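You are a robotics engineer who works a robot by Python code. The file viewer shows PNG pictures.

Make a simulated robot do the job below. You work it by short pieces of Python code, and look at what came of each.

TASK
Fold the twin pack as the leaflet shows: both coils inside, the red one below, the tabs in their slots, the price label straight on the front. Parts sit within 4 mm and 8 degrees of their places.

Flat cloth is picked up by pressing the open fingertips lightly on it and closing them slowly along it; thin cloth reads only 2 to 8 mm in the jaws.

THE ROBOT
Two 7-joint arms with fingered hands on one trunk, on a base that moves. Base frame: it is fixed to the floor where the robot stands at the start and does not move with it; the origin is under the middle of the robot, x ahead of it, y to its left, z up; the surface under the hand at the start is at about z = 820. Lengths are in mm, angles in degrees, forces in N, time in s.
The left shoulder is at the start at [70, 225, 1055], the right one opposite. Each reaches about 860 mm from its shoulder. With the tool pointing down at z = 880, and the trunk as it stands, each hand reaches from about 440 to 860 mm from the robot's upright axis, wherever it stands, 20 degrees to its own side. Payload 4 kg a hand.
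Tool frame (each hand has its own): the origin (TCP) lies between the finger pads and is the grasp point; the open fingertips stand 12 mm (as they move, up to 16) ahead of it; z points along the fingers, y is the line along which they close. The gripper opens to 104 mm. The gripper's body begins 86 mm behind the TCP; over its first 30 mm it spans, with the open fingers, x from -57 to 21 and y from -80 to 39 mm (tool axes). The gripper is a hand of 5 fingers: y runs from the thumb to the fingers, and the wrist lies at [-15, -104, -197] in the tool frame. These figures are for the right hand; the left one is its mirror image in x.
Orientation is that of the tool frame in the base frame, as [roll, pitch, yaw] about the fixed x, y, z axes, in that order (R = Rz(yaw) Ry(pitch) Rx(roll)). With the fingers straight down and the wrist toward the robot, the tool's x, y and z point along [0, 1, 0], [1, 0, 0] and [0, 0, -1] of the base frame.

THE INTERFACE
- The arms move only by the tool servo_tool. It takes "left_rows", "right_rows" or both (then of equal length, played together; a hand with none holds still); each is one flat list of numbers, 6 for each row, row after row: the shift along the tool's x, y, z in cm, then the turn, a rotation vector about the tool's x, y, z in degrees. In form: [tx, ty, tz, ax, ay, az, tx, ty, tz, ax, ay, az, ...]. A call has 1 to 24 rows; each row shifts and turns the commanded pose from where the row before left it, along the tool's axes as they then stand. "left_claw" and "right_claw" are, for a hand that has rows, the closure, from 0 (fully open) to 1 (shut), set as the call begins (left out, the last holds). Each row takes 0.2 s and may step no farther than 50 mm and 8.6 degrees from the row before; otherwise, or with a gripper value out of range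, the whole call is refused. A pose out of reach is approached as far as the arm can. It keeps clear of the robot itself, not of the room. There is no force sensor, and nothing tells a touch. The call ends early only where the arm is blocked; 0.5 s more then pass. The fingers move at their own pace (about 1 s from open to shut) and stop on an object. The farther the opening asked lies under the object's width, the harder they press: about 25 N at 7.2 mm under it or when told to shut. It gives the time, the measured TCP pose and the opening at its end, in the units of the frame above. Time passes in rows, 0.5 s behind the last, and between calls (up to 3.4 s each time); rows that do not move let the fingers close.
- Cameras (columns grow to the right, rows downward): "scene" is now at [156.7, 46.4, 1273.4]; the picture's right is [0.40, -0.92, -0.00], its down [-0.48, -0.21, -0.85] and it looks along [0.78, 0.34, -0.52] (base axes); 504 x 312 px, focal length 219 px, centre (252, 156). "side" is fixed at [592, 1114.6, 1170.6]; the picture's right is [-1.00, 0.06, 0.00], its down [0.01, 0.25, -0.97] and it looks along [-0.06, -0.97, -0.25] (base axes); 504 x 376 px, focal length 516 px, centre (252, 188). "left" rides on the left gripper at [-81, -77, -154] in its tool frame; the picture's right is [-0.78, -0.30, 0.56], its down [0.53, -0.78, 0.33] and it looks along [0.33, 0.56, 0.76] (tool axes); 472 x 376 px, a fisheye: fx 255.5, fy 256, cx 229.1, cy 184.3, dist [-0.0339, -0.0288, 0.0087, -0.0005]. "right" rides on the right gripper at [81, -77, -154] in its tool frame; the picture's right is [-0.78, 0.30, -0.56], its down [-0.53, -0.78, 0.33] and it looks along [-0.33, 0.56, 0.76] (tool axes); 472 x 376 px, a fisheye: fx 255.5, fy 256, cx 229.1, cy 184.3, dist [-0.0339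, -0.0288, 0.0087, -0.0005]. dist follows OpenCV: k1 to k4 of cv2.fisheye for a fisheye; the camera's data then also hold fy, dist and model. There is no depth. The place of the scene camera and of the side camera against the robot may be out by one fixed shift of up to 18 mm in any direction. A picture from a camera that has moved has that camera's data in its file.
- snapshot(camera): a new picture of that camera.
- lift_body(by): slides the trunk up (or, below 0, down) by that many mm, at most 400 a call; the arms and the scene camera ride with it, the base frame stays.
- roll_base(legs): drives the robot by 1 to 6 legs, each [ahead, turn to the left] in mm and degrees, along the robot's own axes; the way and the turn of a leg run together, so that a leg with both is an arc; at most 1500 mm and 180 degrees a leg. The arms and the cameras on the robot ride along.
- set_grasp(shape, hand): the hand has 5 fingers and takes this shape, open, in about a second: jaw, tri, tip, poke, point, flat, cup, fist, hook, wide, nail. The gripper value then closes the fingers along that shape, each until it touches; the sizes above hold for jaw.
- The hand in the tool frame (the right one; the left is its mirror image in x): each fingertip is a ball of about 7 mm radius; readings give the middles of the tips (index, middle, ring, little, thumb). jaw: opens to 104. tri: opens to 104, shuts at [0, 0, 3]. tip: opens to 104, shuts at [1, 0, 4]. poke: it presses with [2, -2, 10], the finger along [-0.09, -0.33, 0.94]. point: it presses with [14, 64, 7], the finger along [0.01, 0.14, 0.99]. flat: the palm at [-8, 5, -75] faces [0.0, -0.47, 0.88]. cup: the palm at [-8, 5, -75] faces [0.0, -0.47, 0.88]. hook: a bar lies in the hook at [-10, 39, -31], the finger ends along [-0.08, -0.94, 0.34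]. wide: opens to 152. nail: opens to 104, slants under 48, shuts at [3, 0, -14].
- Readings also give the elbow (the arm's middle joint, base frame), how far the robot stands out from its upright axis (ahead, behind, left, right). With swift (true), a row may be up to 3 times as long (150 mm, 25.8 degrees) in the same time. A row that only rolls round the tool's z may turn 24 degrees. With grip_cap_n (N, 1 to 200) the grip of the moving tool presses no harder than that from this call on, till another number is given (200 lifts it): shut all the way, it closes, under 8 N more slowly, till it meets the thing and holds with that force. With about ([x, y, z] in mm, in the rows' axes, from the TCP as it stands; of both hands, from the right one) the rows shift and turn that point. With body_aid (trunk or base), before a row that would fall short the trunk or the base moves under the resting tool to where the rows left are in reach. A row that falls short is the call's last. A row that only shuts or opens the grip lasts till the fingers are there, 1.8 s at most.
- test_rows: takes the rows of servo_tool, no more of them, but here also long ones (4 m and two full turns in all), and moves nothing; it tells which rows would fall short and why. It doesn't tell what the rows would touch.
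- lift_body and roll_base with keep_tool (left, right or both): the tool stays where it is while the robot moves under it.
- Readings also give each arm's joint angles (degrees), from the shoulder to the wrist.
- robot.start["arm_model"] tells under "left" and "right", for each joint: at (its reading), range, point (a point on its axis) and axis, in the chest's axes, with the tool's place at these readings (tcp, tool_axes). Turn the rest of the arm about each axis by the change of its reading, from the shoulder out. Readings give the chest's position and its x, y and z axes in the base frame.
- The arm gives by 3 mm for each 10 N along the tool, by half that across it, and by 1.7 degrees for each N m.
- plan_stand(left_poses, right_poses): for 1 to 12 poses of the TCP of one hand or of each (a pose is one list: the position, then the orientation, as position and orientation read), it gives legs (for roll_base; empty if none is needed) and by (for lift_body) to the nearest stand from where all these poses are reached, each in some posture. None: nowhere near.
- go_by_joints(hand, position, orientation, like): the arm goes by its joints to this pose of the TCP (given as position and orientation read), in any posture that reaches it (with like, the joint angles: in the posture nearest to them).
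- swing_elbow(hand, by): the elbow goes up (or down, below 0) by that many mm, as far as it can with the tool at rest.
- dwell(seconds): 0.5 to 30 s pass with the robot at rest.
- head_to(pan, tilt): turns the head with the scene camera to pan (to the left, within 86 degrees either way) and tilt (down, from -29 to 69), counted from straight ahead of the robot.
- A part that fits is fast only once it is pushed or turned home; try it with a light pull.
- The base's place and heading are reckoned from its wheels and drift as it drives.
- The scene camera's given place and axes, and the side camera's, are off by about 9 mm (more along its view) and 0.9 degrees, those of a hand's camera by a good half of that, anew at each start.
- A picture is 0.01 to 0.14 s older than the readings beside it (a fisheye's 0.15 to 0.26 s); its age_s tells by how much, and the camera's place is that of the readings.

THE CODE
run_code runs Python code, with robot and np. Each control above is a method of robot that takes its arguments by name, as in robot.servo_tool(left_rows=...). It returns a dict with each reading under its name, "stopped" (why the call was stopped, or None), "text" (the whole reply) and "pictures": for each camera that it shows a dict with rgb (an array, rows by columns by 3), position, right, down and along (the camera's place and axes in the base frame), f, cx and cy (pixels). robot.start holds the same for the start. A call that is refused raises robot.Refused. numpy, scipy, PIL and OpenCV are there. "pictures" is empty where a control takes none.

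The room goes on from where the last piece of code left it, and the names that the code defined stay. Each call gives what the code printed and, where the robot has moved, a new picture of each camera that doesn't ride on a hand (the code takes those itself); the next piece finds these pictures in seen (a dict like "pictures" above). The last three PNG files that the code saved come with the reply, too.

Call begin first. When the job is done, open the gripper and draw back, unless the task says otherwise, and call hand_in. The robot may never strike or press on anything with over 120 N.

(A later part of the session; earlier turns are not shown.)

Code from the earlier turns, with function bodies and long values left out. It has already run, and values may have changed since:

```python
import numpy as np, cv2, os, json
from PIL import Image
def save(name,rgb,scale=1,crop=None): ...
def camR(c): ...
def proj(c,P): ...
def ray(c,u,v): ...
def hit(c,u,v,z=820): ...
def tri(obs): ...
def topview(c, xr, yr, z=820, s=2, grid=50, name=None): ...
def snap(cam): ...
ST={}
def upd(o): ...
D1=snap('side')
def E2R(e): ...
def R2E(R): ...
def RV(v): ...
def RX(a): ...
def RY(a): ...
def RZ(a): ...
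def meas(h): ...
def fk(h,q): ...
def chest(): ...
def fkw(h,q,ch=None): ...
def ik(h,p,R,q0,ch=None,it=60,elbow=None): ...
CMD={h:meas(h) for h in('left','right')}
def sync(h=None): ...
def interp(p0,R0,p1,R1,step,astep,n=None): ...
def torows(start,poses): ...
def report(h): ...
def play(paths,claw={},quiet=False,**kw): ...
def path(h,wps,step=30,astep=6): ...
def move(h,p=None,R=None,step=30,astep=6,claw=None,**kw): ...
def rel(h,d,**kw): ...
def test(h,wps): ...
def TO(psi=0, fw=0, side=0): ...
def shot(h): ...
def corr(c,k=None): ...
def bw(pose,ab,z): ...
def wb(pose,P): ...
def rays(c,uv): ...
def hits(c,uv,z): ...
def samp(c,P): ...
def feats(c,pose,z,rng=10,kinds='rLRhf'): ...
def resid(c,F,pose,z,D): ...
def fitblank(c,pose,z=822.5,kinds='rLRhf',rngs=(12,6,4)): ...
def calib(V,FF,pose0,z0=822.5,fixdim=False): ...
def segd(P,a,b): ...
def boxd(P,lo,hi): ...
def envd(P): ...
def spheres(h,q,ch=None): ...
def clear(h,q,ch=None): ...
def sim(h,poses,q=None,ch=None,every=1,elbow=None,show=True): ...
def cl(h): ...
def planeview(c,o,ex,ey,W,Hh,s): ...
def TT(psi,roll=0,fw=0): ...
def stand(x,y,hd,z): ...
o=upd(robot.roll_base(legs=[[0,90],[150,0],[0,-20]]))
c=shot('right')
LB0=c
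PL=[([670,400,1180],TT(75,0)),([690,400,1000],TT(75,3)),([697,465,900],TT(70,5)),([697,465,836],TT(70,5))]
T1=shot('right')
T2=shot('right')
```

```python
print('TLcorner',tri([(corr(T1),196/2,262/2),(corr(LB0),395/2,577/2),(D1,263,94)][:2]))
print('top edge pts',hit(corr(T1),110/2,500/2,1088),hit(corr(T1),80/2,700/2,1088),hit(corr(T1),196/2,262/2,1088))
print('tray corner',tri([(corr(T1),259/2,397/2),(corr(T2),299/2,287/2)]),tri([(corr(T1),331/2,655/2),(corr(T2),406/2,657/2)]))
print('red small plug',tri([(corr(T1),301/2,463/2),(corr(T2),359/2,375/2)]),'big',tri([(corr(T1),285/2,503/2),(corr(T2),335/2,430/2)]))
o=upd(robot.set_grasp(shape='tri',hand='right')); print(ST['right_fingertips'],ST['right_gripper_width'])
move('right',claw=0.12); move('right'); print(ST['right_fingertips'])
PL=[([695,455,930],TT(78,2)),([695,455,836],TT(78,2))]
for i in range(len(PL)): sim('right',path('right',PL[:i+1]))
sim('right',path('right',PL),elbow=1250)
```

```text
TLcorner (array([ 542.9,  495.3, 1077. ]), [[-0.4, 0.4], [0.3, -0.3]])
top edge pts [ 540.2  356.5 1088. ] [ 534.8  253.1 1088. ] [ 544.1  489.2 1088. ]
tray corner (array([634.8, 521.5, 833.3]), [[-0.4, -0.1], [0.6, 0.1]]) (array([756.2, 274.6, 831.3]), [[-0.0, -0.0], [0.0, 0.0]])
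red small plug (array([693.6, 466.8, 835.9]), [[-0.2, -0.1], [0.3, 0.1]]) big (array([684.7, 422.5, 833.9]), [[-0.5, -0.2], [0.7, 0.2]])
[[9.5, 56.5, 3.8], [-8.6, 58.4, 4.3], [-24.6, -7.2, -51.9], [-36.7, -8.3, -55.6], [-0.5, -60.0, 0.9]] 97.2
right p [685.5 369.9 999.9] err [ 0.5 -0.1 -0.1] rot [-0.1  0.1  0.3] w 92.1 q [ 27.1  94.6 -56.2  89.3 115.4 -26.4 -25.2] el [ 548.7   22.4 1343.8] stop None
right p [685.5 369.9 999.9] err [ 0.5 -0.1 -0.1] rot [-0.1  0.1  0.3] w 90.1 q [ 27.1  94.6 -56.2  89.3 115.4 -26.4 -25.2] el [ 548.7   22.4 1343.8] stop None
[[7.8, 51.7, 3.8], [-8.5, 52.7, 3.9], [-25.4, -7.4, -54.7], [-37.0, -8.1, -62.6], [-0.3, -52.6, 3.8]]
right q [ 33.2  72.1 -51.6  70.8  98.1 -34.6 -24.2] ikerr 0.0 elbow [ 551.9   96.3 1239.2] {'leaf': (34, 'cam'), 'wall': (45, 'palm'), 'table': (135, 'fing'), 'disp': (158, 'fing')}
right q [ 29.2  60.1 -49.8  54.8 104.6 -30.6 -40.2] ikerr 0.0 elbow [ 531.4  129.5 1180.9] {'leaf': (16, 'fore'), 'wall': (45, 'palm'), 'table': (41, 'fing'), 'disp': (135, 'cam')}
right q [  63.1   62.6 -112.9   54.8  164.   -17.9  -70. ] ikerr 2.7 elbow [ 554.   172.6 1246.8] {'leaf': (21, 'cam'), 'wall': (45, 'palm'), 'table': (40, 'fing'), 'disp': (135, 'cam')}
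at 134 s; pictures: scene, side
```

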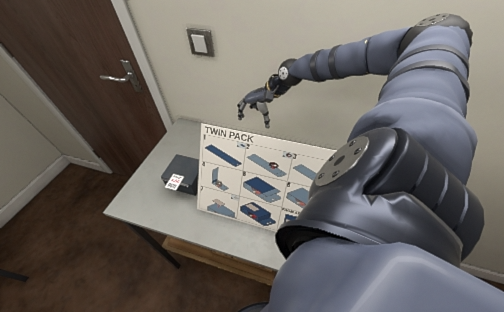

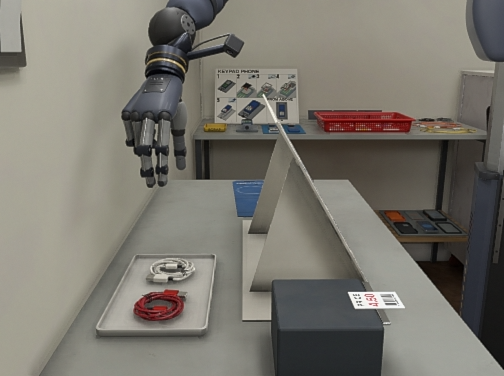

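```python
move('right',[695,455,935],TT(78,2),step=15); cl('right')
if ST['right_elbow'][2]<1275:
    upd(robot.swing_elbow(hand='right',by=float(1280-ST['right_elbow'][2]))); report('right'); cl('right')
sim('right',path('right',[([695,455,836],None)]))
T3=shot('right'); save('a.png',T3['rgb'],2)
topview(corr(T3),(630,770),(380,540),z=832,s=6,name='c.png',grid=10)
```

```text
right p [694.9 455.7 935.5] err [-0.1  0.7  0.5] rot [ 0.2 -0.  -0. ] w 90.4 q [ 34.   72.7 -52.4  71.3  98.4 -34.7 -23.8] el [ 551.7   96.3 1242.1] stop None
right {'leaf': (36, 'cam'), 'wall': (44, 'palm'), 'table': (139, 'fing'), 'disp': (161, 'fing')}
right p [695.8 455.1 935.5] err [0.8 0.1 0.5] rot [-0.1  0.  -0.2] w 90.4 q [ 58.8  75.5 -86.8  71.5 111.8 -27.3 -27.5] el [ 561.1  106.8 1281. ] stop None
right {'leaf': (34, 'cam'), 'wall': (45, 'palm'), 'table': (139, 'fing'), 'disp': (161, 'fing')}
right q [ 45.   63.7 -80.   54.9 128.3 -22.9 -48.7] ikerr 0.0 elbow [ 545.9  145.6 1215. ] {'leaf': (22, 'cam'), 'wall': (45, 'palm'), 'table': (41, 'fing'), 'disp': (135, 'cam')}
at 138 s; pictures: scene, side, a.png, c.png
```

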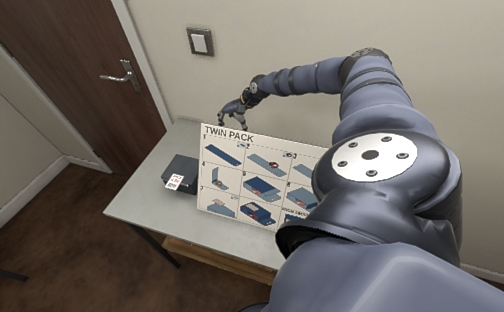

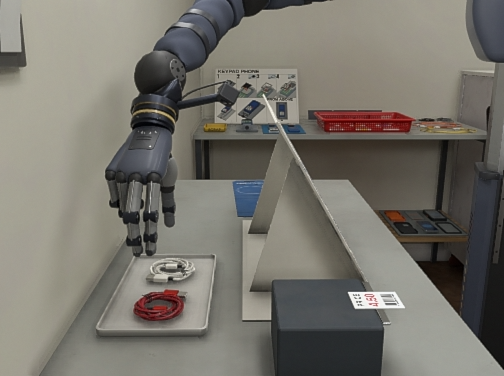

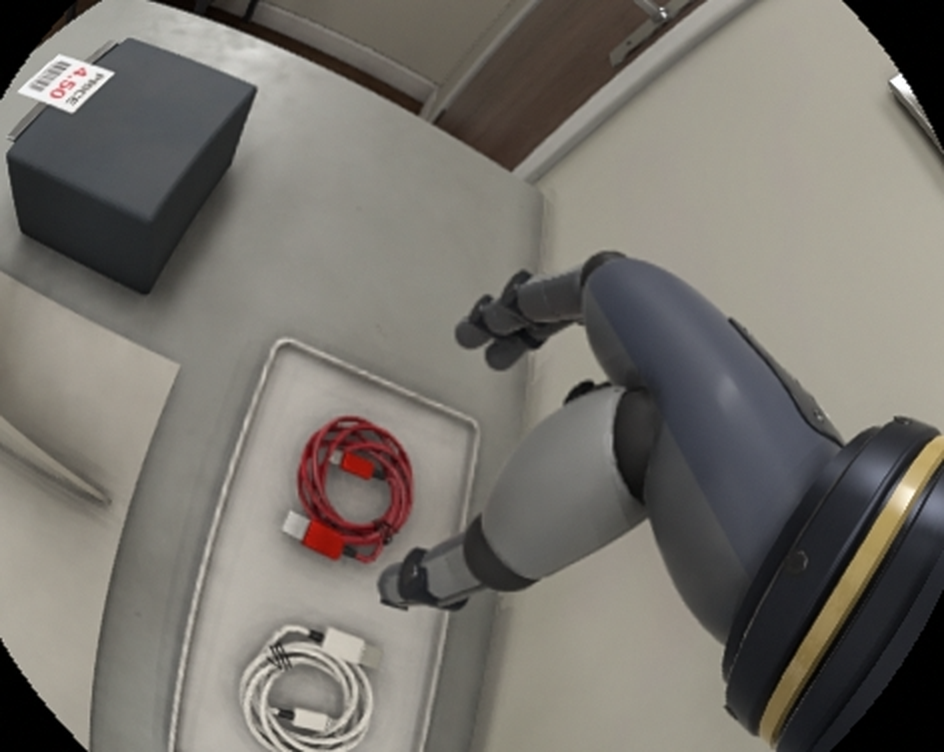

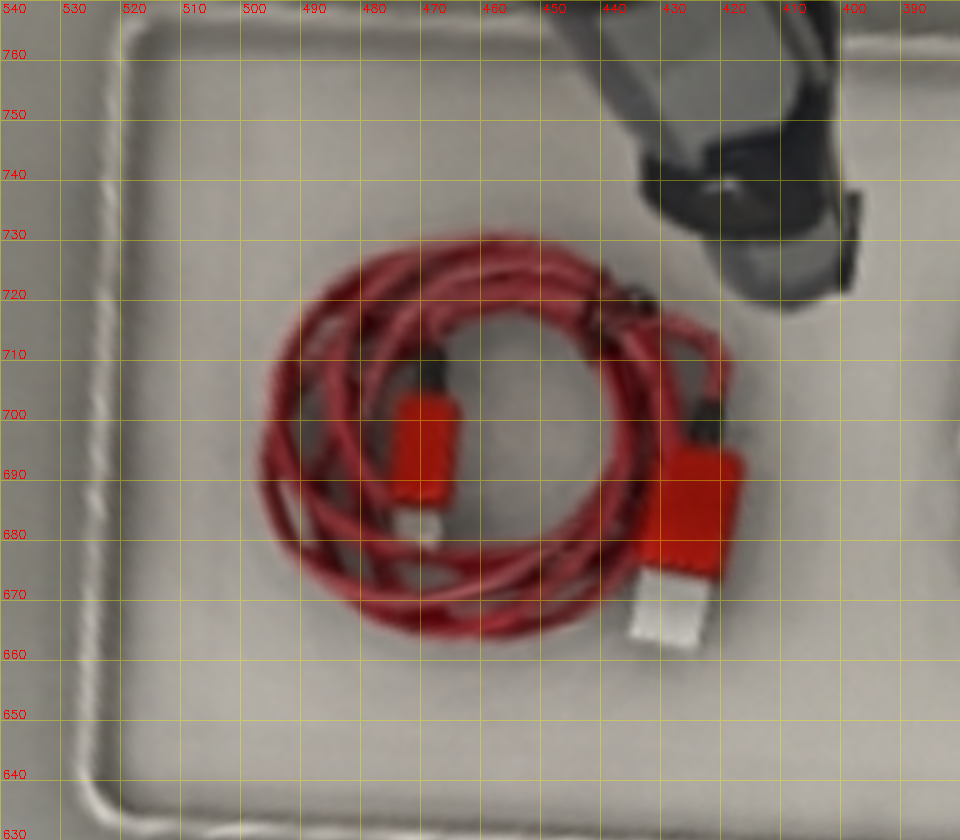

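```python
def tipsw(h):
    p,R=meas(h); return np.array(ST[h+'_fingertips'])@R.T+p
def overlay(c,P,name,scale=2,crop=None,rad=7,lines=None):
    cc=corr(c) if 'hand' in c else c
    im=cv2.resize(np.asarray(c['rgb']).astype(np.uint8),None,fx=scale,fy=scale,interpolation=cv2.INTER_CUBIC)
    for X in np.atleast_2d(P):
        uv=(proj(cc,X)+0.5)*scale-0.5; rr=rad*cc['f']/np.linalg.norm(X-cc['position'])*scale
        if uv[0]>-1000: cv2.circle(im,(int(round(uv[0])),int(round(uv[1]))),max(1,int(rr)),(0,255,0),1)
    for Ln in (lines or []):
        Ln=np.asarray(Ln,float); Q=np.concatenate([np.linspace(Ln[i],Ln[i+1],8) for i in range(len(Ln)-1)])
        uv=(proj(cc,Q)+0.5)*scale-0.5; uv=uv[uv[:,0]>-1000]
        if len(uv)>1: cv2.polylines(im,[np.round(uv).astype(np.int32)],False,(255,255,0),1)
    if crop: im=im[crop[1]*scale:crop[3]*scale,crop[0]*scale:crop[2]*scale]
    Image.fromarray(im).save(name)
move('right',[696,456,885],step=12); cl('right')
move('right',[696,456,855],step=10); cl('right')
T4=shot('right'); overlay(T4,tipsw('right')[[0,1,4]],'a.png',4,(110,110,350,340))
save('b.png',snap('side')['rgb'],3,(80,0,330,340))
```

```text
right p [695.9 455.3 884.2] err [-0.1 -0.7 -0.8] rot [ 0.  -0.  -0.1] w 90.4 q [ 50.9  70.1 -83.2  64.  119.4 -24.  -37.1] el [ 555.4  128.6 1249.4] stop None
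right {'leaf': (29, 'cam'), 'wall': (44, 'palm'), 'table': (89, 'fing'), 'disp': (144, 'fing')}
right p [694.6 455.9 853.8] err [-1.4 -0.1 -1.2] rot [ 0.  -0.  -0.1] w 90.4 q [ 47.1  65.9 -81.7  58.2 125.6 -22.8 -44.7] el [ 549.9  139.3 1230.4] stop None
right {'leaf': (24, 'cam'), 'wall': (45, 'palm'), 'table': (60, 'fing'), 'disp': (139, 'palm')}
at 141 s; pictures: scene, side, a.png, b.png
```

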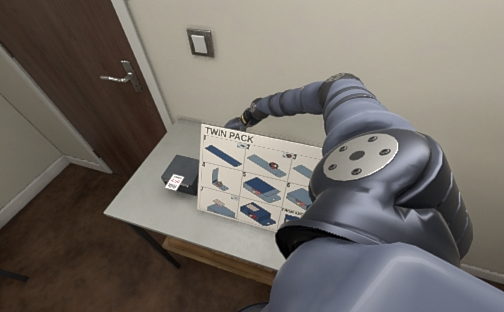

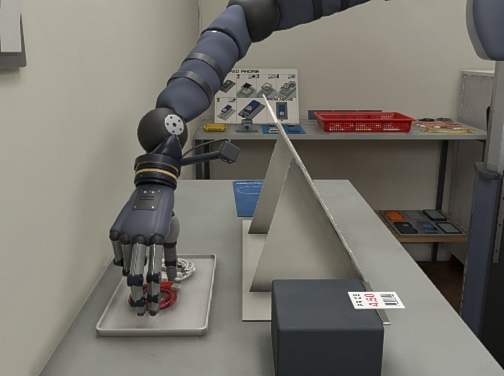

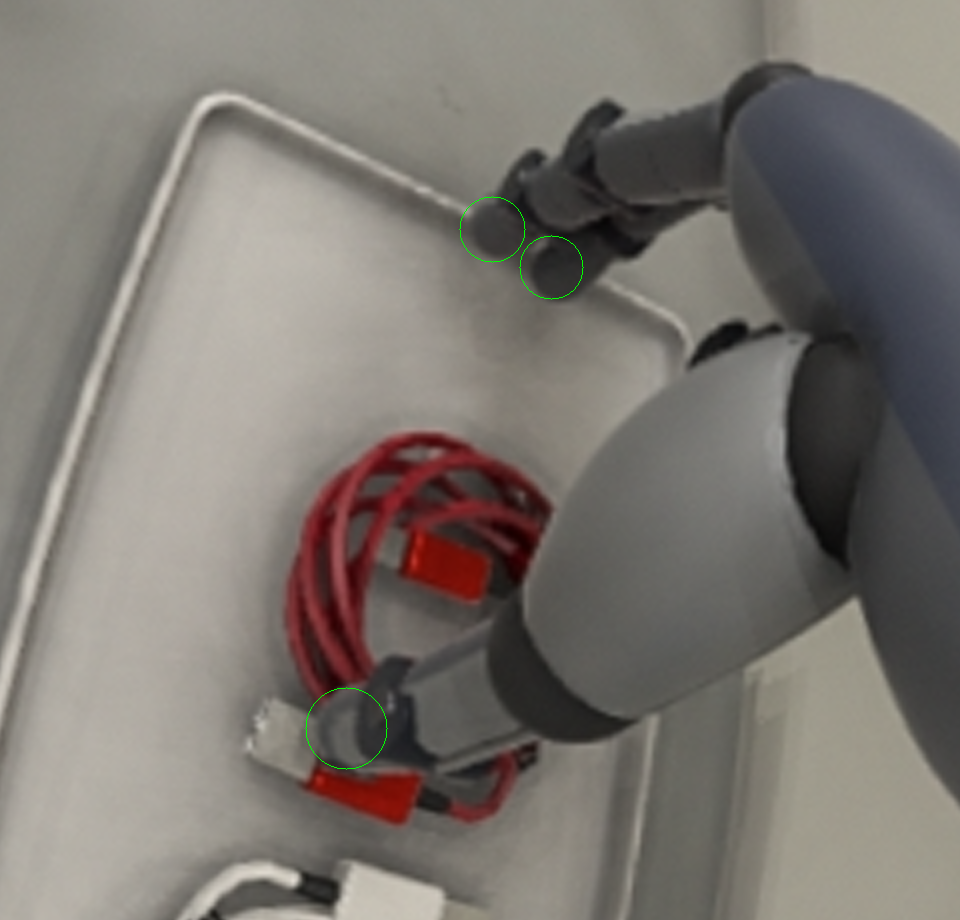

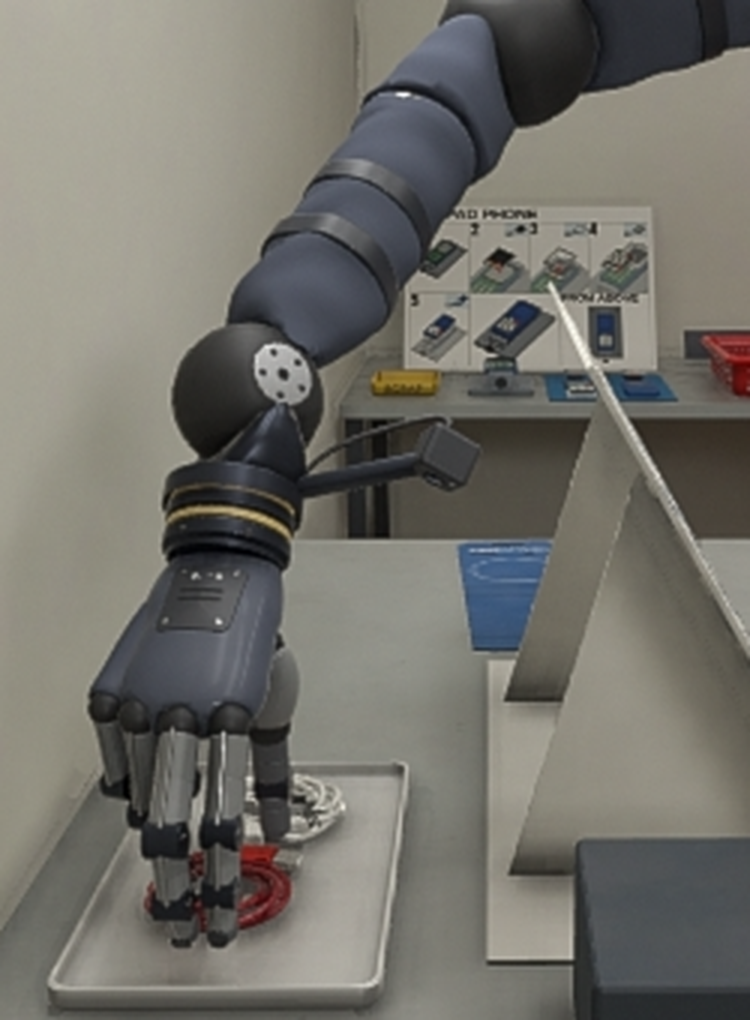

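```python
print('small plug',tri([(corr(T3),358/2,465/2),(corr(T4),110+448/4,110+565/4),(corr(T2),359/2,375/2)]))
move('right',[696.5,456,842],step=5)
for z in (839,837,835.5,834):
    move('right',[696.5,456,z],quiet=True); e=meas('right')[0]-CMD['right'][0]; print(z,meas('right')[0],e)
    if e[2]>1.0: break
cl('right')
T5=shot('right'); overlay(T5,tipsw('right')[[0,1,4]],'a.png',4,(110,110,350,340))
save('b.png',snap('side')['rgb'],7,(90,230,230,345))
```

```text
small plug (array([671.7, 434.5, 903.5]), [[-3.5, 16.2], [7.5, -23.0], [-1.0, -1.0]])
right p [696.2 456.5 841.3] err [-0.3  0.5 -0.7] rot [-0.1  0.   0. ] w 90.4 q [ 45.2  64.  -79.8  55.4 127.1 -23.1 -47.5] el [ 547.3  142.7 1221.6] stop None
839 [695.7 457.1 842.5] [-0.8  1.1  3.5]
right {'leaf': (23, 'cam'), 'wall': (44, 'palm'), 'table': (47, 'fing'), 'disp': (137, 'cam')}
at 143 s; pictures: scene, side, a.png, b.png
```

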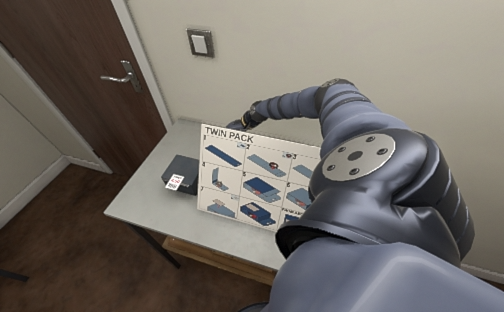

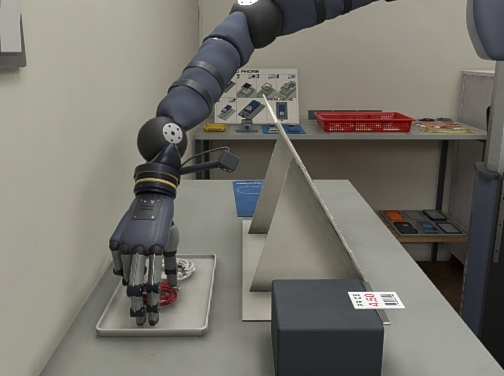

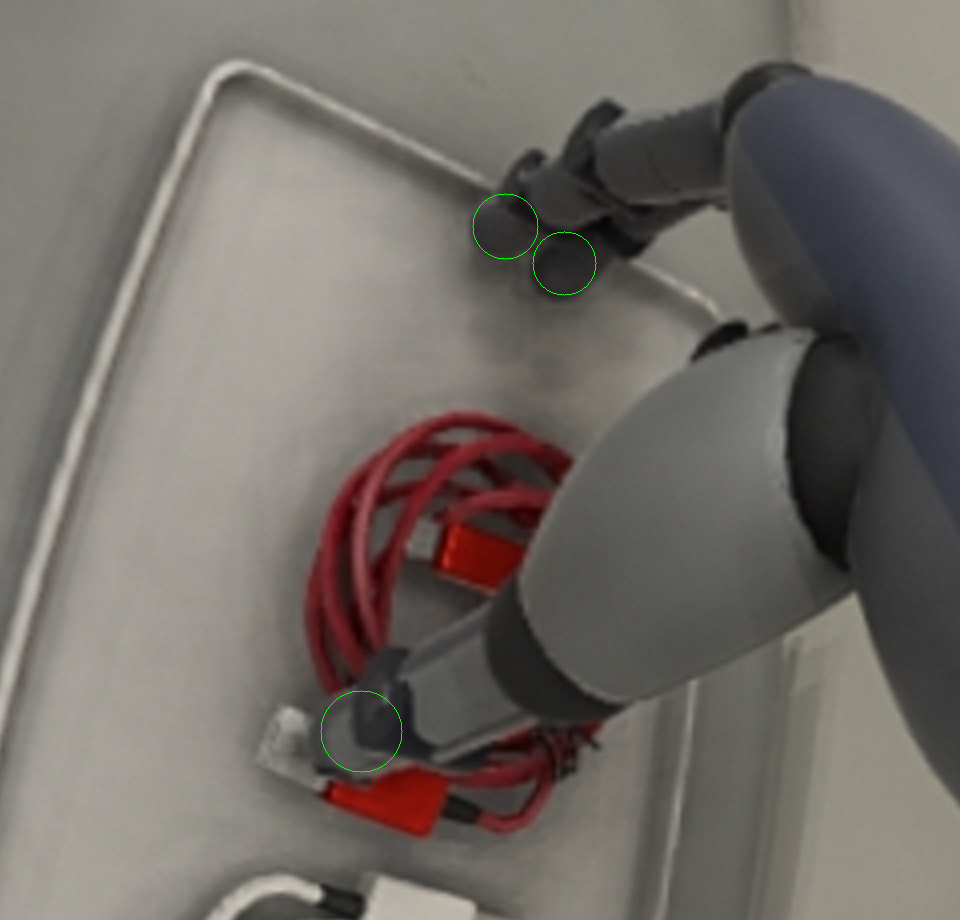

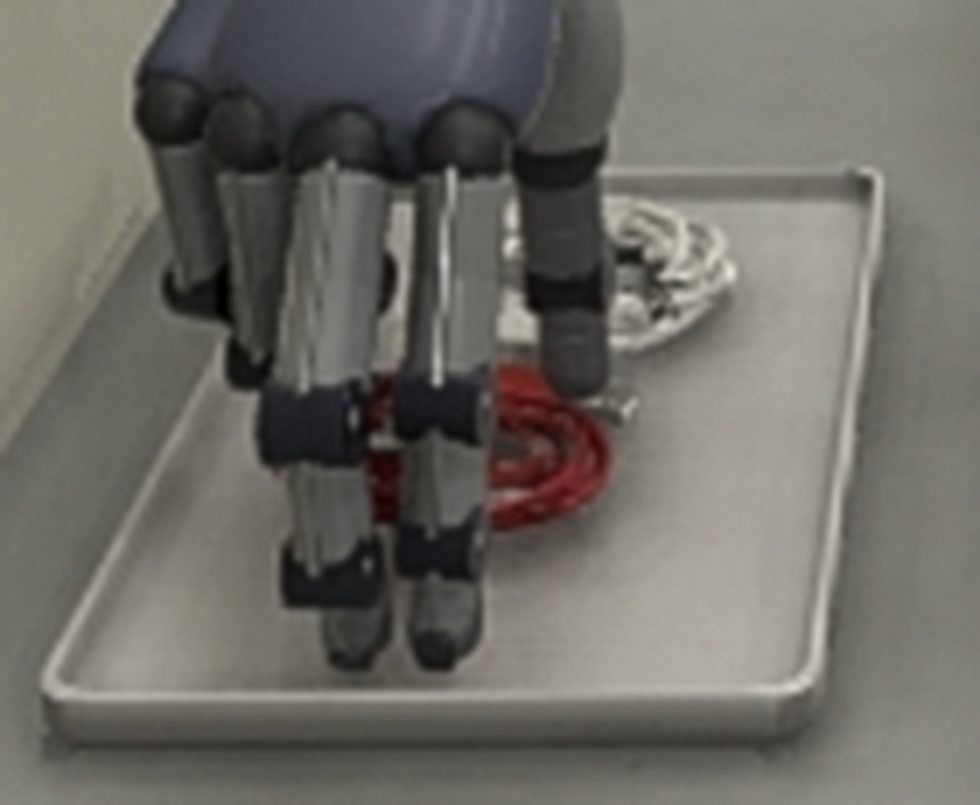

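```python
print(T5['tool'][0],T5['position'],T4['tool'][0],T4['position'],T3['tool'][0],T3['position'])
move('right',[696.5,456,850],step=5)
T6=shot('right')
ims=[topview(corr(c),(620,780),(340,540),z=832,s=3,grid=20) for c in (T3,T4,T5,T6)]
save('a.png',np.vstack([np.hstack(ims[:2]),np.hstack(ims[2:])]))
print(ST['robot x, y, heading'],ST['chest position'])
```

```text
[696.  456.6 842.1] [605.2 397.6 998.5] [694.5 455.6 854. ] [ 606.2  397.3 1010.6] [695.6 455.2 935.4] [ 605.5  396.3 1090.2]
right p [696.6 455.  849.3] err [ 0.1 -1.  -0.7] rot [ 0.1 -0.1 -0.1] w 93.9 q [ 45.9  65.2 -80.3  57.2 125.8 -23.  -45.7] el [ 549.6  141.2 1222.9] stop None
[1.7, 149.8, 69.5] [0.1, 148.0, 1331.7]
at 145 s; pictures: scene, side, a.png
```

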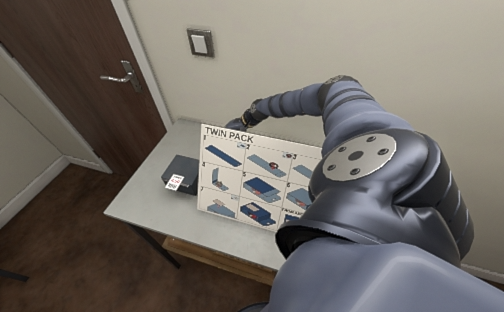

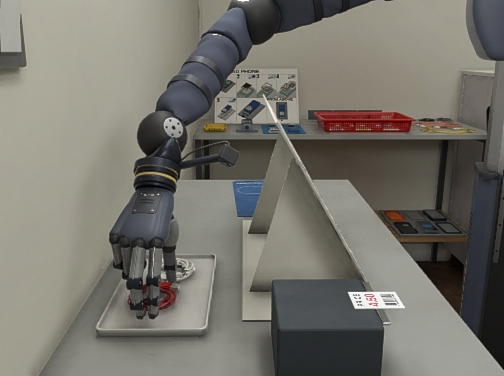

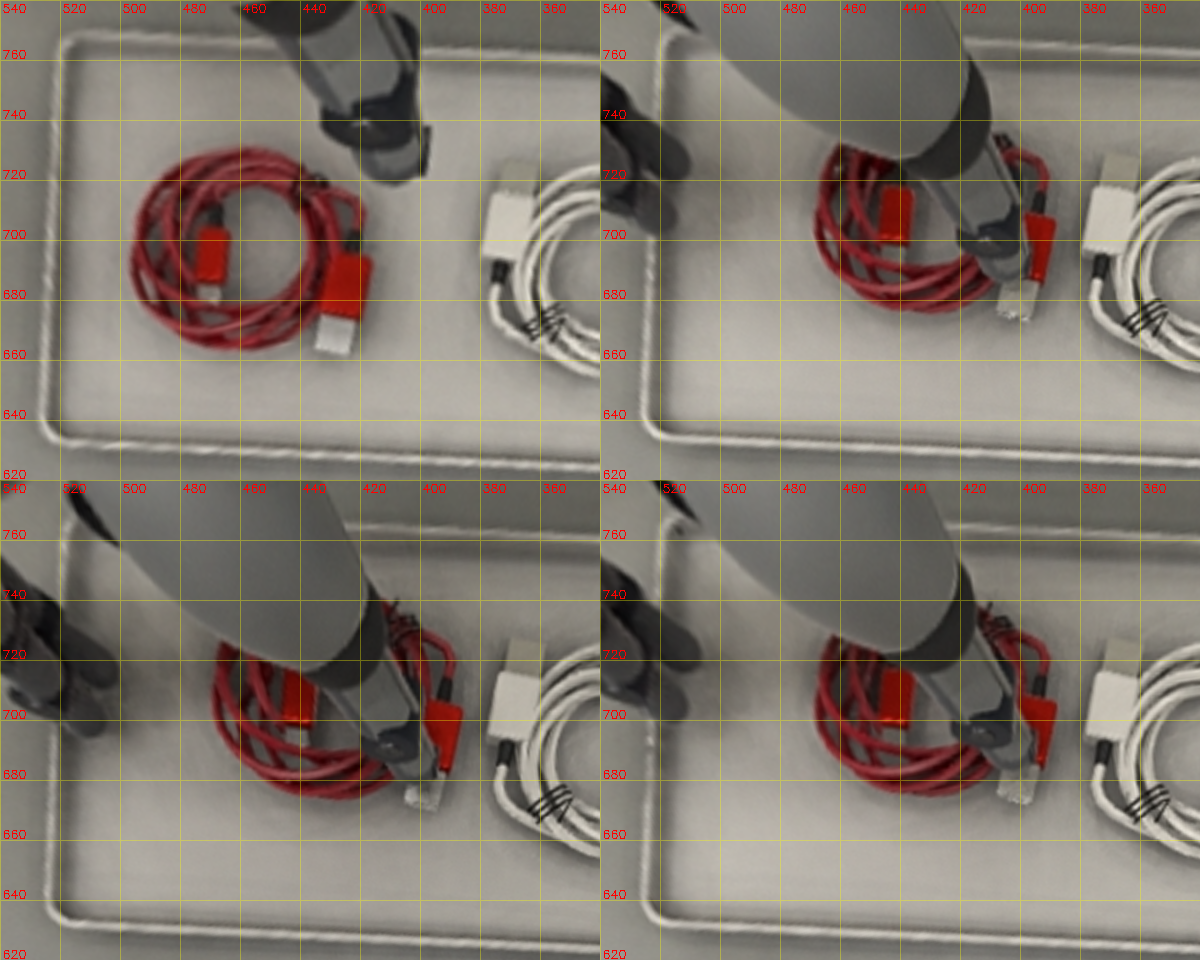

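```python
move('right',[705,440,925],step=12); cl('right')
T7=shot('right'); upd(robot.dwell(seconds=2)); T8=shot('right')
ims=[topview(corr(c),(640,770),(350,500),z=832,s=4.5,grid=10) for c in (T7,T8)]
save('a.png',np.hstack(ims))
```

```text
right p [703.6 438.7 924.1] err [-1.4 -1.3 -0.9] rot [ 0.1 -0.  -0.1] w 92.9 q [ 52.9  75.7 -82.1  69.4 116.4 -27.  -33.8] el [ 558.3  101.4 1271.1] stop None
right {'leaf': (41, 'cam'), 'wall': (36, 'palm'), 'table': (130, 'fing'), 'disp': (167, 'fing')}
at 149 s; pictures: scene, side, a.png
```

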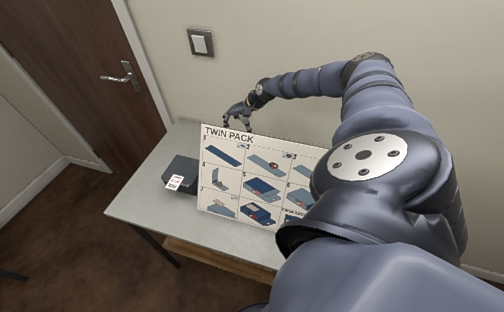

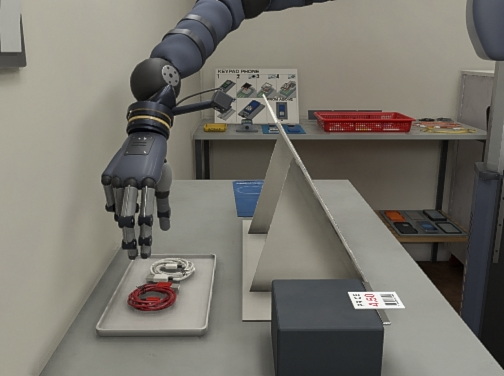

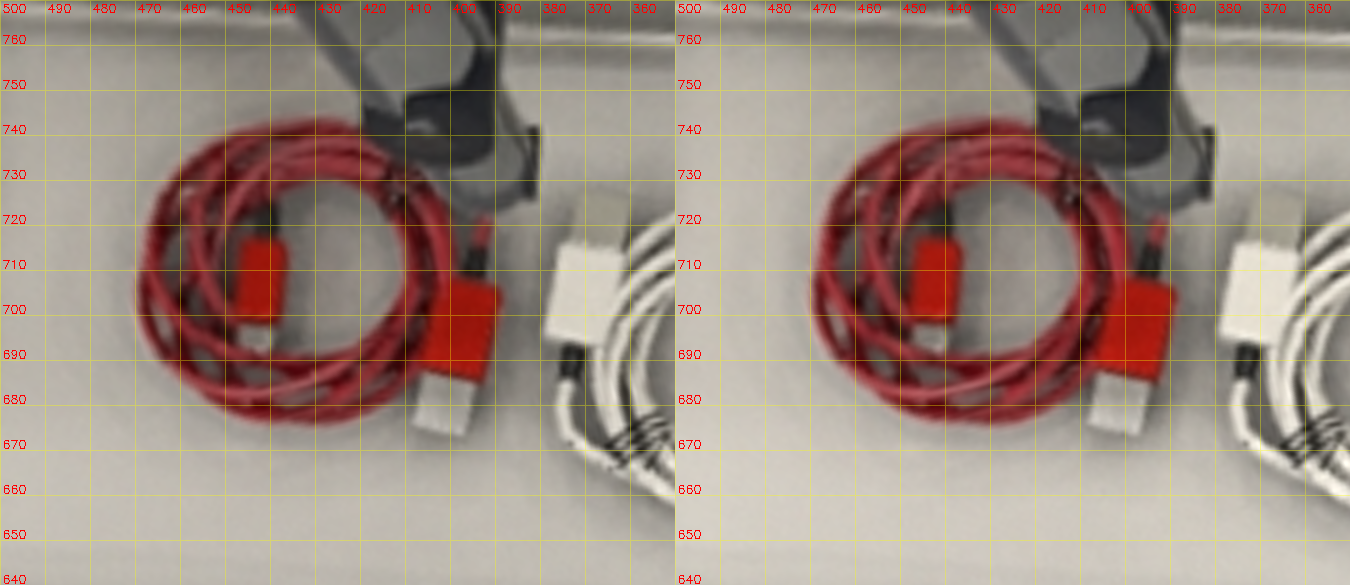

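```python
move('right',[711.5,453,870],TT(85,0),step=12,claw=0.55); cl('right')
move('right',[711.5,453,852],step=8); print(ST['right_fingertips']); print(tipsw('right')[[0,1,4]])
T9=shot('right'); overlay(T9,np.vstack([tipsw('right')[[0,1,4]],tipsw('right')[[0,1,4]]-[0,0,15]]),'a.png',4,(110,110,350,340))
```

```text
right p [710.  452.5 869.2] err [-1.5 -0.5 -0.8] rot [ 0.2 -0.2  0.2] w 45.5 q [ 47.8  65.8 -78.7  54.3 129.8 -29.7 -57.6] el [ 550.7  142.3 1231.8] stop None
right {'leaf': (46, 'cam'), 'wall': (30, 'palm'), 'table': (77, 'fing'), 'disp': (150, 'fing')}
right p [711.5 452.9 850.8] err [ 0.  -0.1 -1.2] rot [ 0.2 -0.2  0.2] w 45.8 q [ 45.3  63.1 -76.5  50.3 131.7 -30.  -61.3] el [ 544.8  149.9 1214.3] stop None
[[8.7, 29.4, 3.8], [-9.2, 30.6, 4.4], [-24.8, -7.3, -54.7], [-37.0, -8.1, -62.6], [0.5, -31.3, 3.1]]
[[705.3 482.9 847.1]
 [723.2 482.6 846.5]
 [708.4 421.8 847.6]]
at 153 s; pictures: scene, side, a.png
```

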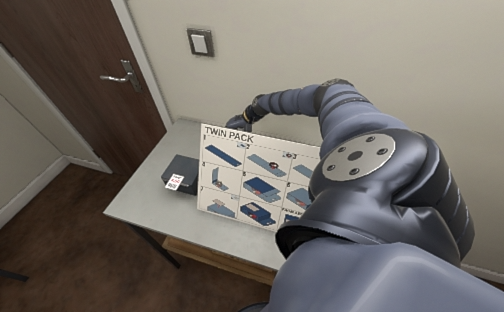

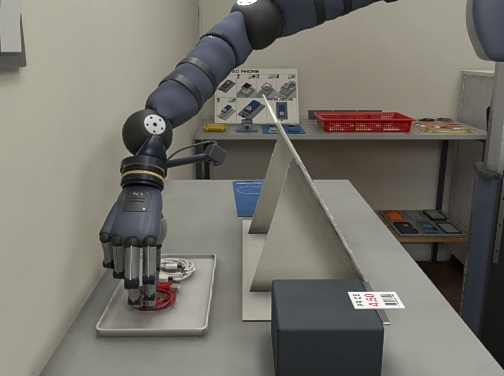

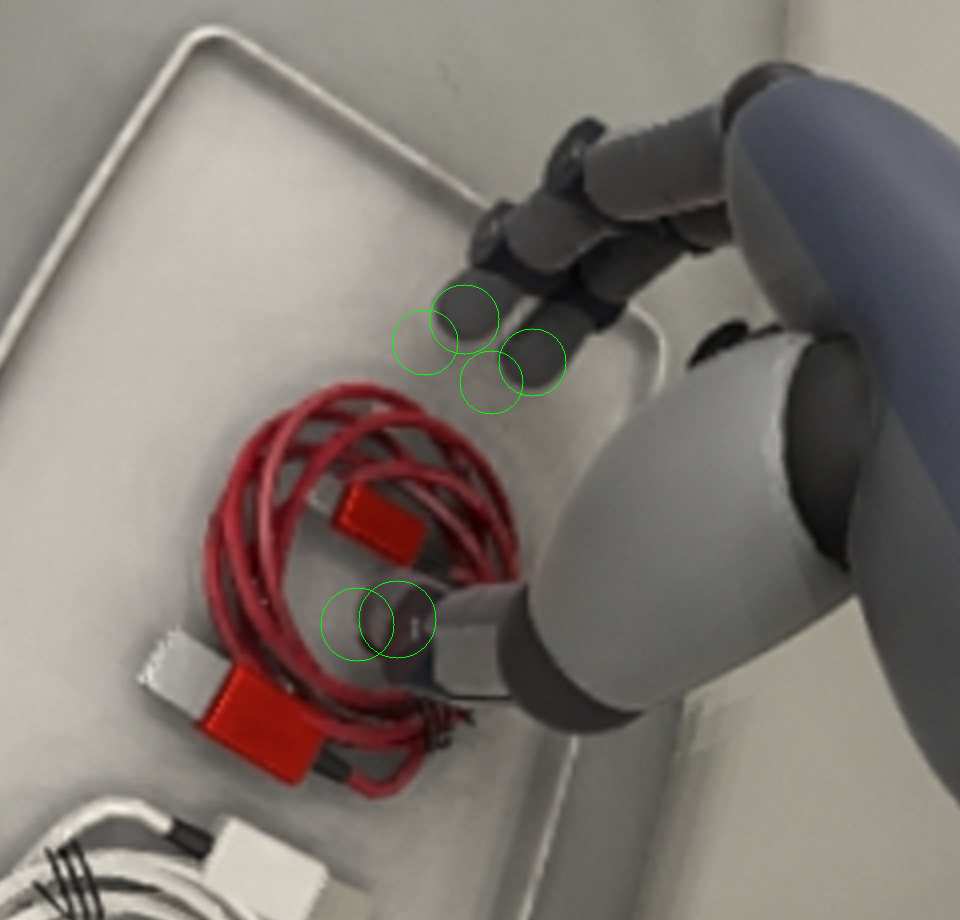

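```python
def descend(h,zs,thr=1.2):
    p=CMD[h][0].copy()
    for z in zs:
        move(h,[p[0],p[1],z],quiet=True,step=4); e=meas(h)[0]-CMD[h][0]; print(z,meas(h)[0],e)
        if e[2]>thr: return True
    return False
move('right',[711.5,454.5,848],step=8)
descend('right',[845,842,840,838,836.5,835,833.5])
cl('right')
T9=shot('right'); overlay(T9,tipsw('right')[[0,1,4]],'a.png',4,(110,110,350,340))
save('b.png',snap('side')['rgb'],7,(90,230,230,345))
```

```text
right p [710.4 455.  847.6] err [-1.1  0.5 -0.4] rot [ 0.1 -0.2  0.2] w 45.8 q [ 44.9  62.4 -76.   49.3 132.  -30.1 -62. ] el [ 545.5  152.8 1215.1] stop None
845 [709.8 454.3 844.5] [-1.7 -0.2 -0.5]
842 [711.5 453.2 842.5] [ 0.  -1.3  0.5]
840 [711.7 454.8 840. ] [0.2 0.3 0. ]
838 [710.5 452.9 837.2] [-1.  -1.6 -0.8]
836.5 [710.9 454.  836.2] [-0.6 -0.5 -0.3]
835 [710.2 454.5 835.6] [-1.3  0.   0.6]
833.5 [710.3 454.5 835.4] [-1.2  0.   1.9]
right {'leaf': (37, 'fore'), 'wall': (30, 'palm'), 'table': (43, 'fing'), 'disp': (148, 'fing')}
at 157 s; pictures: scene, side, a.png, b.png
```

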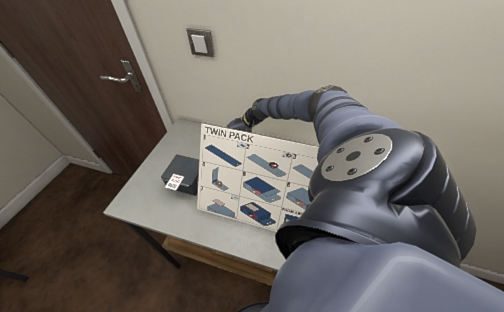

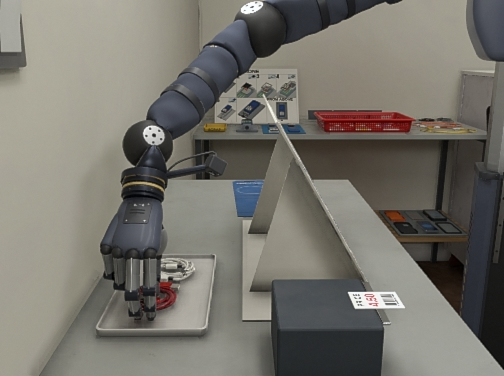

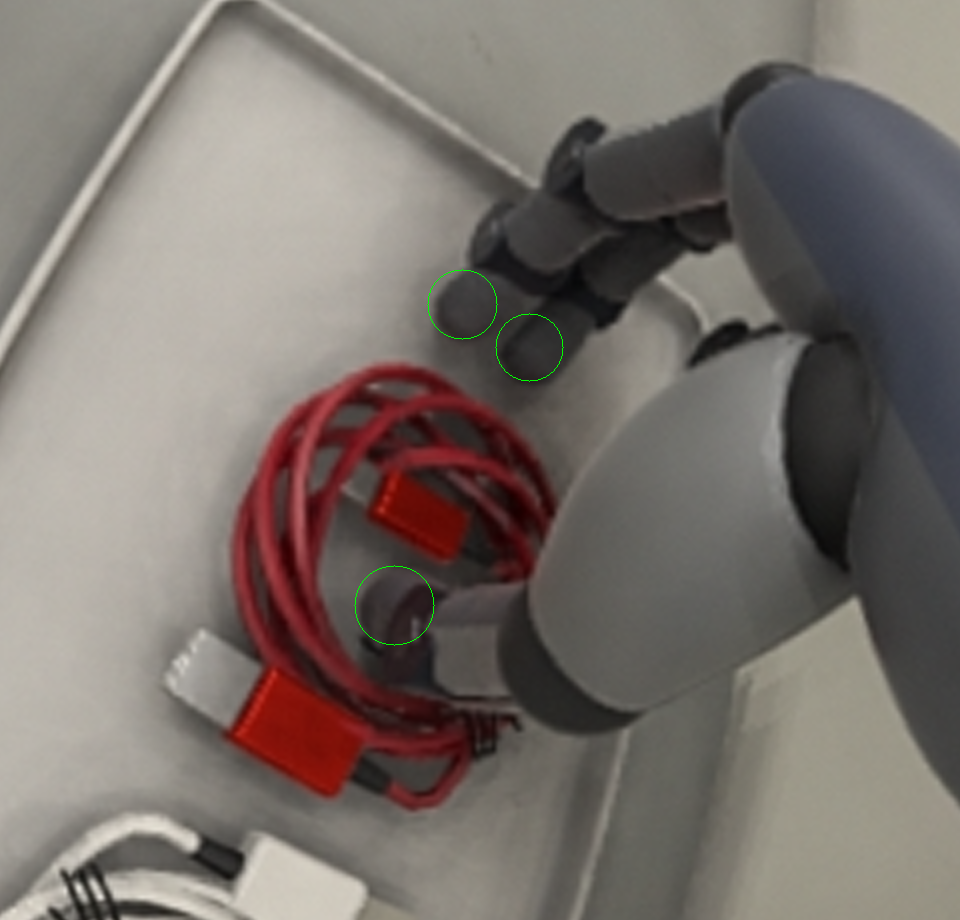

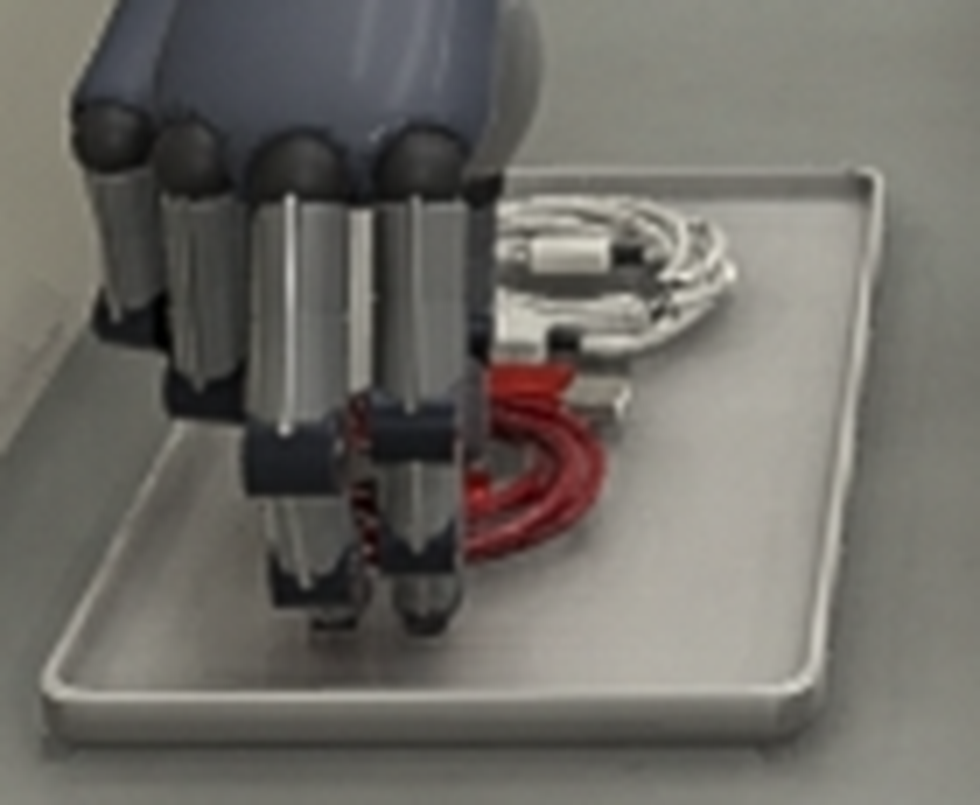

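```python
move('right',[711.5,453,836.3])
move('right',claw=1.0,grip_cap_n=10); move('right'); print(ST['right_fingertips'])
G1=shot('right')
move('right',[711.5,453,865],step=5); print(ST['right_fingertips'])
G2=shot('right')
save('a.png',np.hstack([G1['rgb'][110:340,110:330],G2['rgb'][110:340,110:330]]),3)
save('b.png',snap('side')['rgb'],7,(90,230,230,345))
```

```text
right p [710.8 452.3 835.8] err [-0.7 -0.7 -0.5] rot [ 0.1 -0.2  0.3] w 47.5 q [ 43.3  60.9 -74.4  47.  132.9 -30.3 -64.2] el [ 539.8  152.4 1204.6] stop None
right p [711.1 452.3 835.6] err [-0.4 -0.7 -0.7] rot [ 0.2 -0.1  0.3] w 26.1 q [ 43.2  60.8 -74.2  46.9 133.  -30.4 -64.4] el [ 539.8  152.4 1204.6] stop None
right p [710.9 452.4 835.6] err [-0.6 -0.6 -0.7] rot [ 0.2 -0.1  0.3] w 25.0 q [ 43.2  60.8 -74.2  46.9 133.  -30.4 -64.4] el [ 539.8  152.4 1204.6] stop None
[[9.5, 17.1, 4.1], [-9.8, 18.0, 3.6], [-25.5, -7.1, -63.7], [-35.7, -7.9, -68.9], [-0.1, -22.1, 2.6]]
right p [711.5 452.8 865.2] err [ 0.  -0.2  0.2] rot [ 0.2 -0.1  0.3] w 25.0 q [ 46.   65.2 -76.3  53.4 129.  -30.  -58. ] el [ 547.2  141.4 1226.5] stop None
[[9.5, 17.1, 4.1], [-9.8, 18.0, 3.6], [-25.0, -4.6, -63.7], [-37.2, -5.5, -70.1], [-0.1, -22.1, 2.6]]
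at 163 s; pictures: scene, side, a.png, b.png
```

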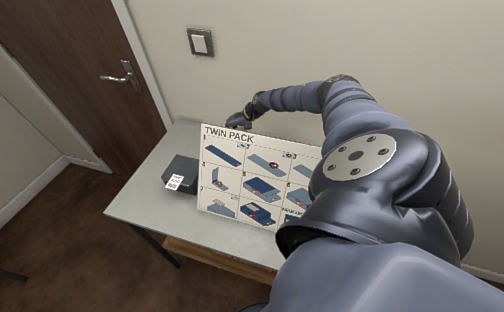

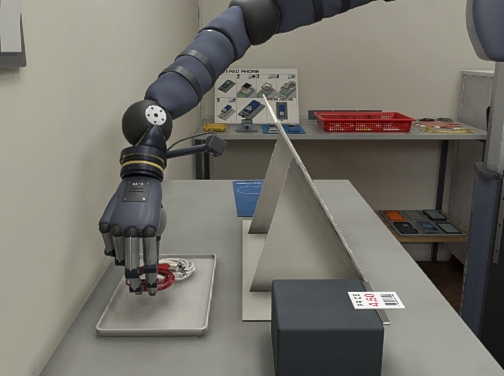

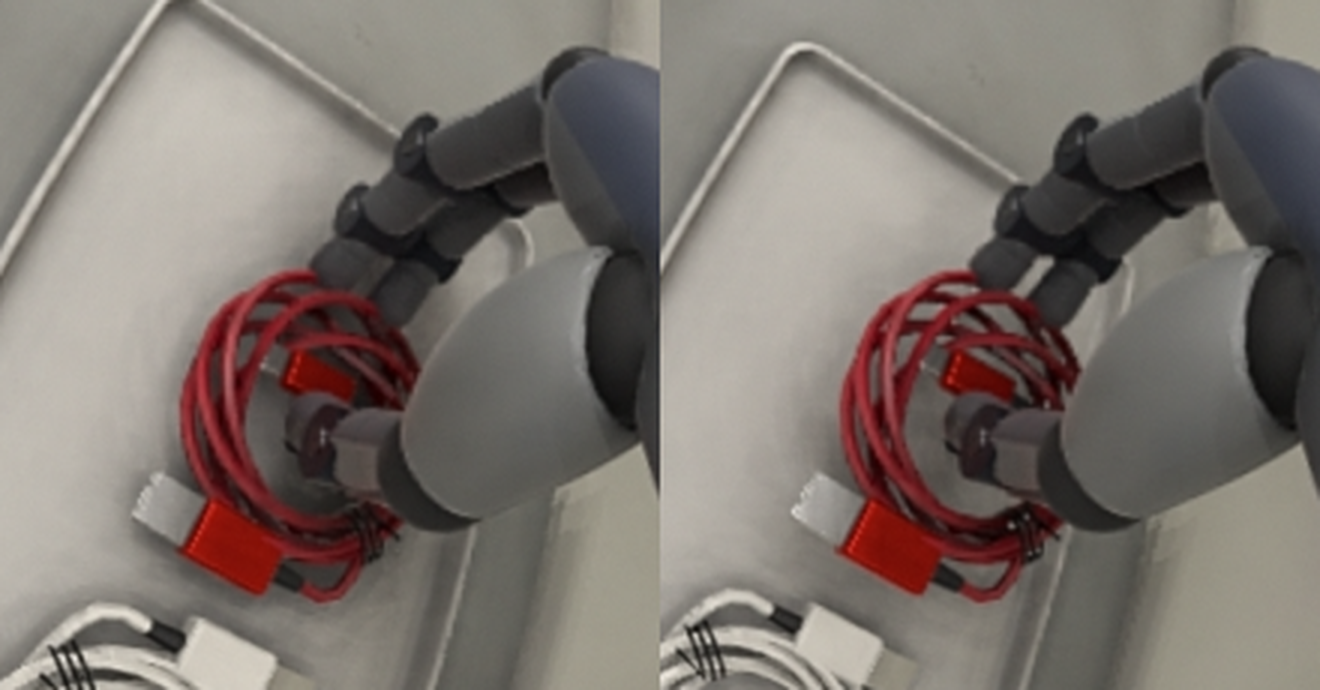

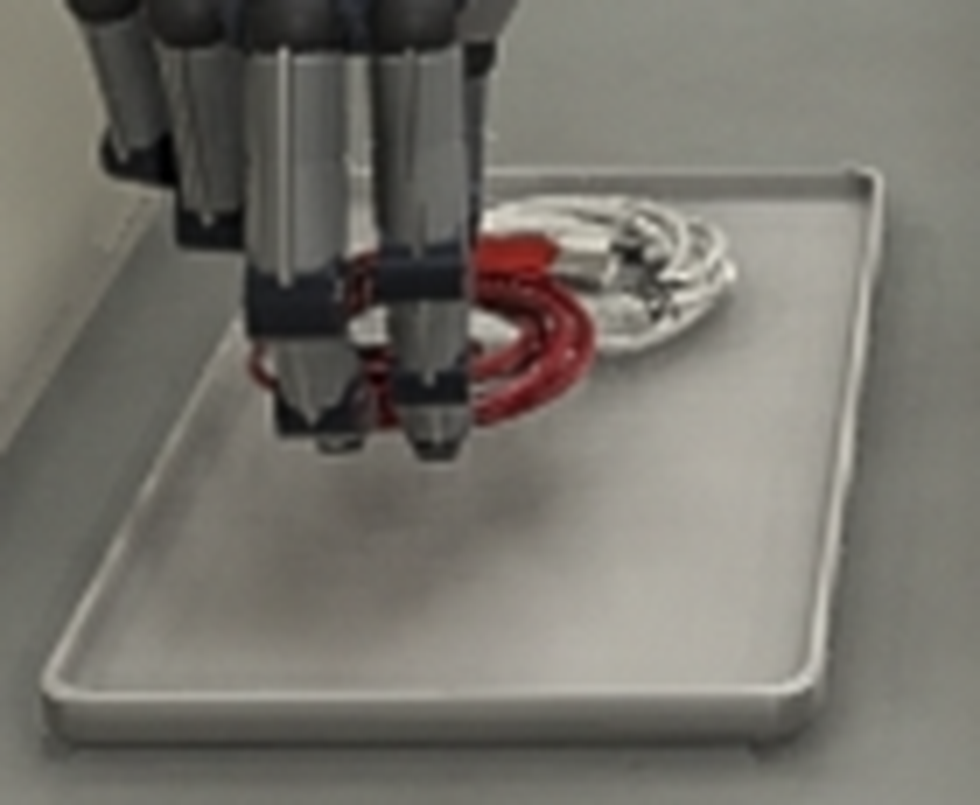

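```python
move('right',[700,440,940],step=15); cl('right')
move('right',[680,400,1130],step=20); cl('right')
PL=[([620,0,1130],TT(50)),([545,-160,950],TT(40)),([545,-160,836],TT(40))]
for i in range(len(PL)): sim('right',path('right',PL[:i+1]))
test('right',PL)
```

```text
right p [699.2 438.5 939.5] err [-0.8 -1.5 -0.5] rot [0.1 0.2 0.1] w 25.0 q [ 54.9  76.8 -82.   70.6 118.8 -30.7 -42.3] el [ 561.    96.1 1277.5] stop None
right {'leaf': (44, 'cam'), 'wall': (41, 'palm'), 'table': (145, 'fing'), 'disp': (163, 'fing')}
right p [ 679.4  399.5 1130.1] err [-0.6 -0.5  0.1] rot [0.  0.2 0.2] w 25.8 q [ 66.8  94.2 -69.3  90.8 105.9 -52.8 -23.8] el [ 547.2   15.6 1340.4] stop None
right {'leaf': (144, 'thumb'), 'wall': (59, 'palm'), 'table': (335, 'fing'), 'disp': (299, 'fing')}
right q [ 57.3 147.  -99.9 111.4 150.2 -31.8 -61. ] ikerr 63.2 elbow [ 341.9 -145.3 1471.4] {'leaf': (91, 'thumb'), 'wall': (65, 'palm'), 'table': (305, 'fing'), 'disp': (306, 'fing')}
right q [  78.8  147.  -134.6   91.8  164.   -29.5 -100.2] ikerr 83.3 elbow [ 323.3 -182.1 1368.9] {'leaf': (91, 'thumb'), 'wall': (65, 'palm'), 'table': (137, 'fing'), 'disp': (306, 'fing')}
right q [  97.7  147.  -145.3   75.4  164.   -29.1 -107.6] ikerr 83.3 elbow [ 321.3 -180.6 1278.1] {'leaf': (91, 'thumb'), 'wall': (65, 'palm'), 'table': (46, 'fing'), 'disp': (306, 'fing')}
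right hand would fall short: row 1, 2, 3 (row 1: joint 2, 6 at its end (1 is at the shoulder); short by 55.0 mm and 5.0 degrees; another posture of the arm reaches the last pose; with body_aid the robot looks for a place from which the rows are in reach)
right fingertips at the last pose, as now bent (base frame): [[554.0, -143.0, 831.0], [565.0, -156.0, 831.0], [558.0, -184.0, 901.0], [565.0, -193.0, 905.0], [529.0, -175.0, 832.0]]
at 167 s; pictures: scene, side
```

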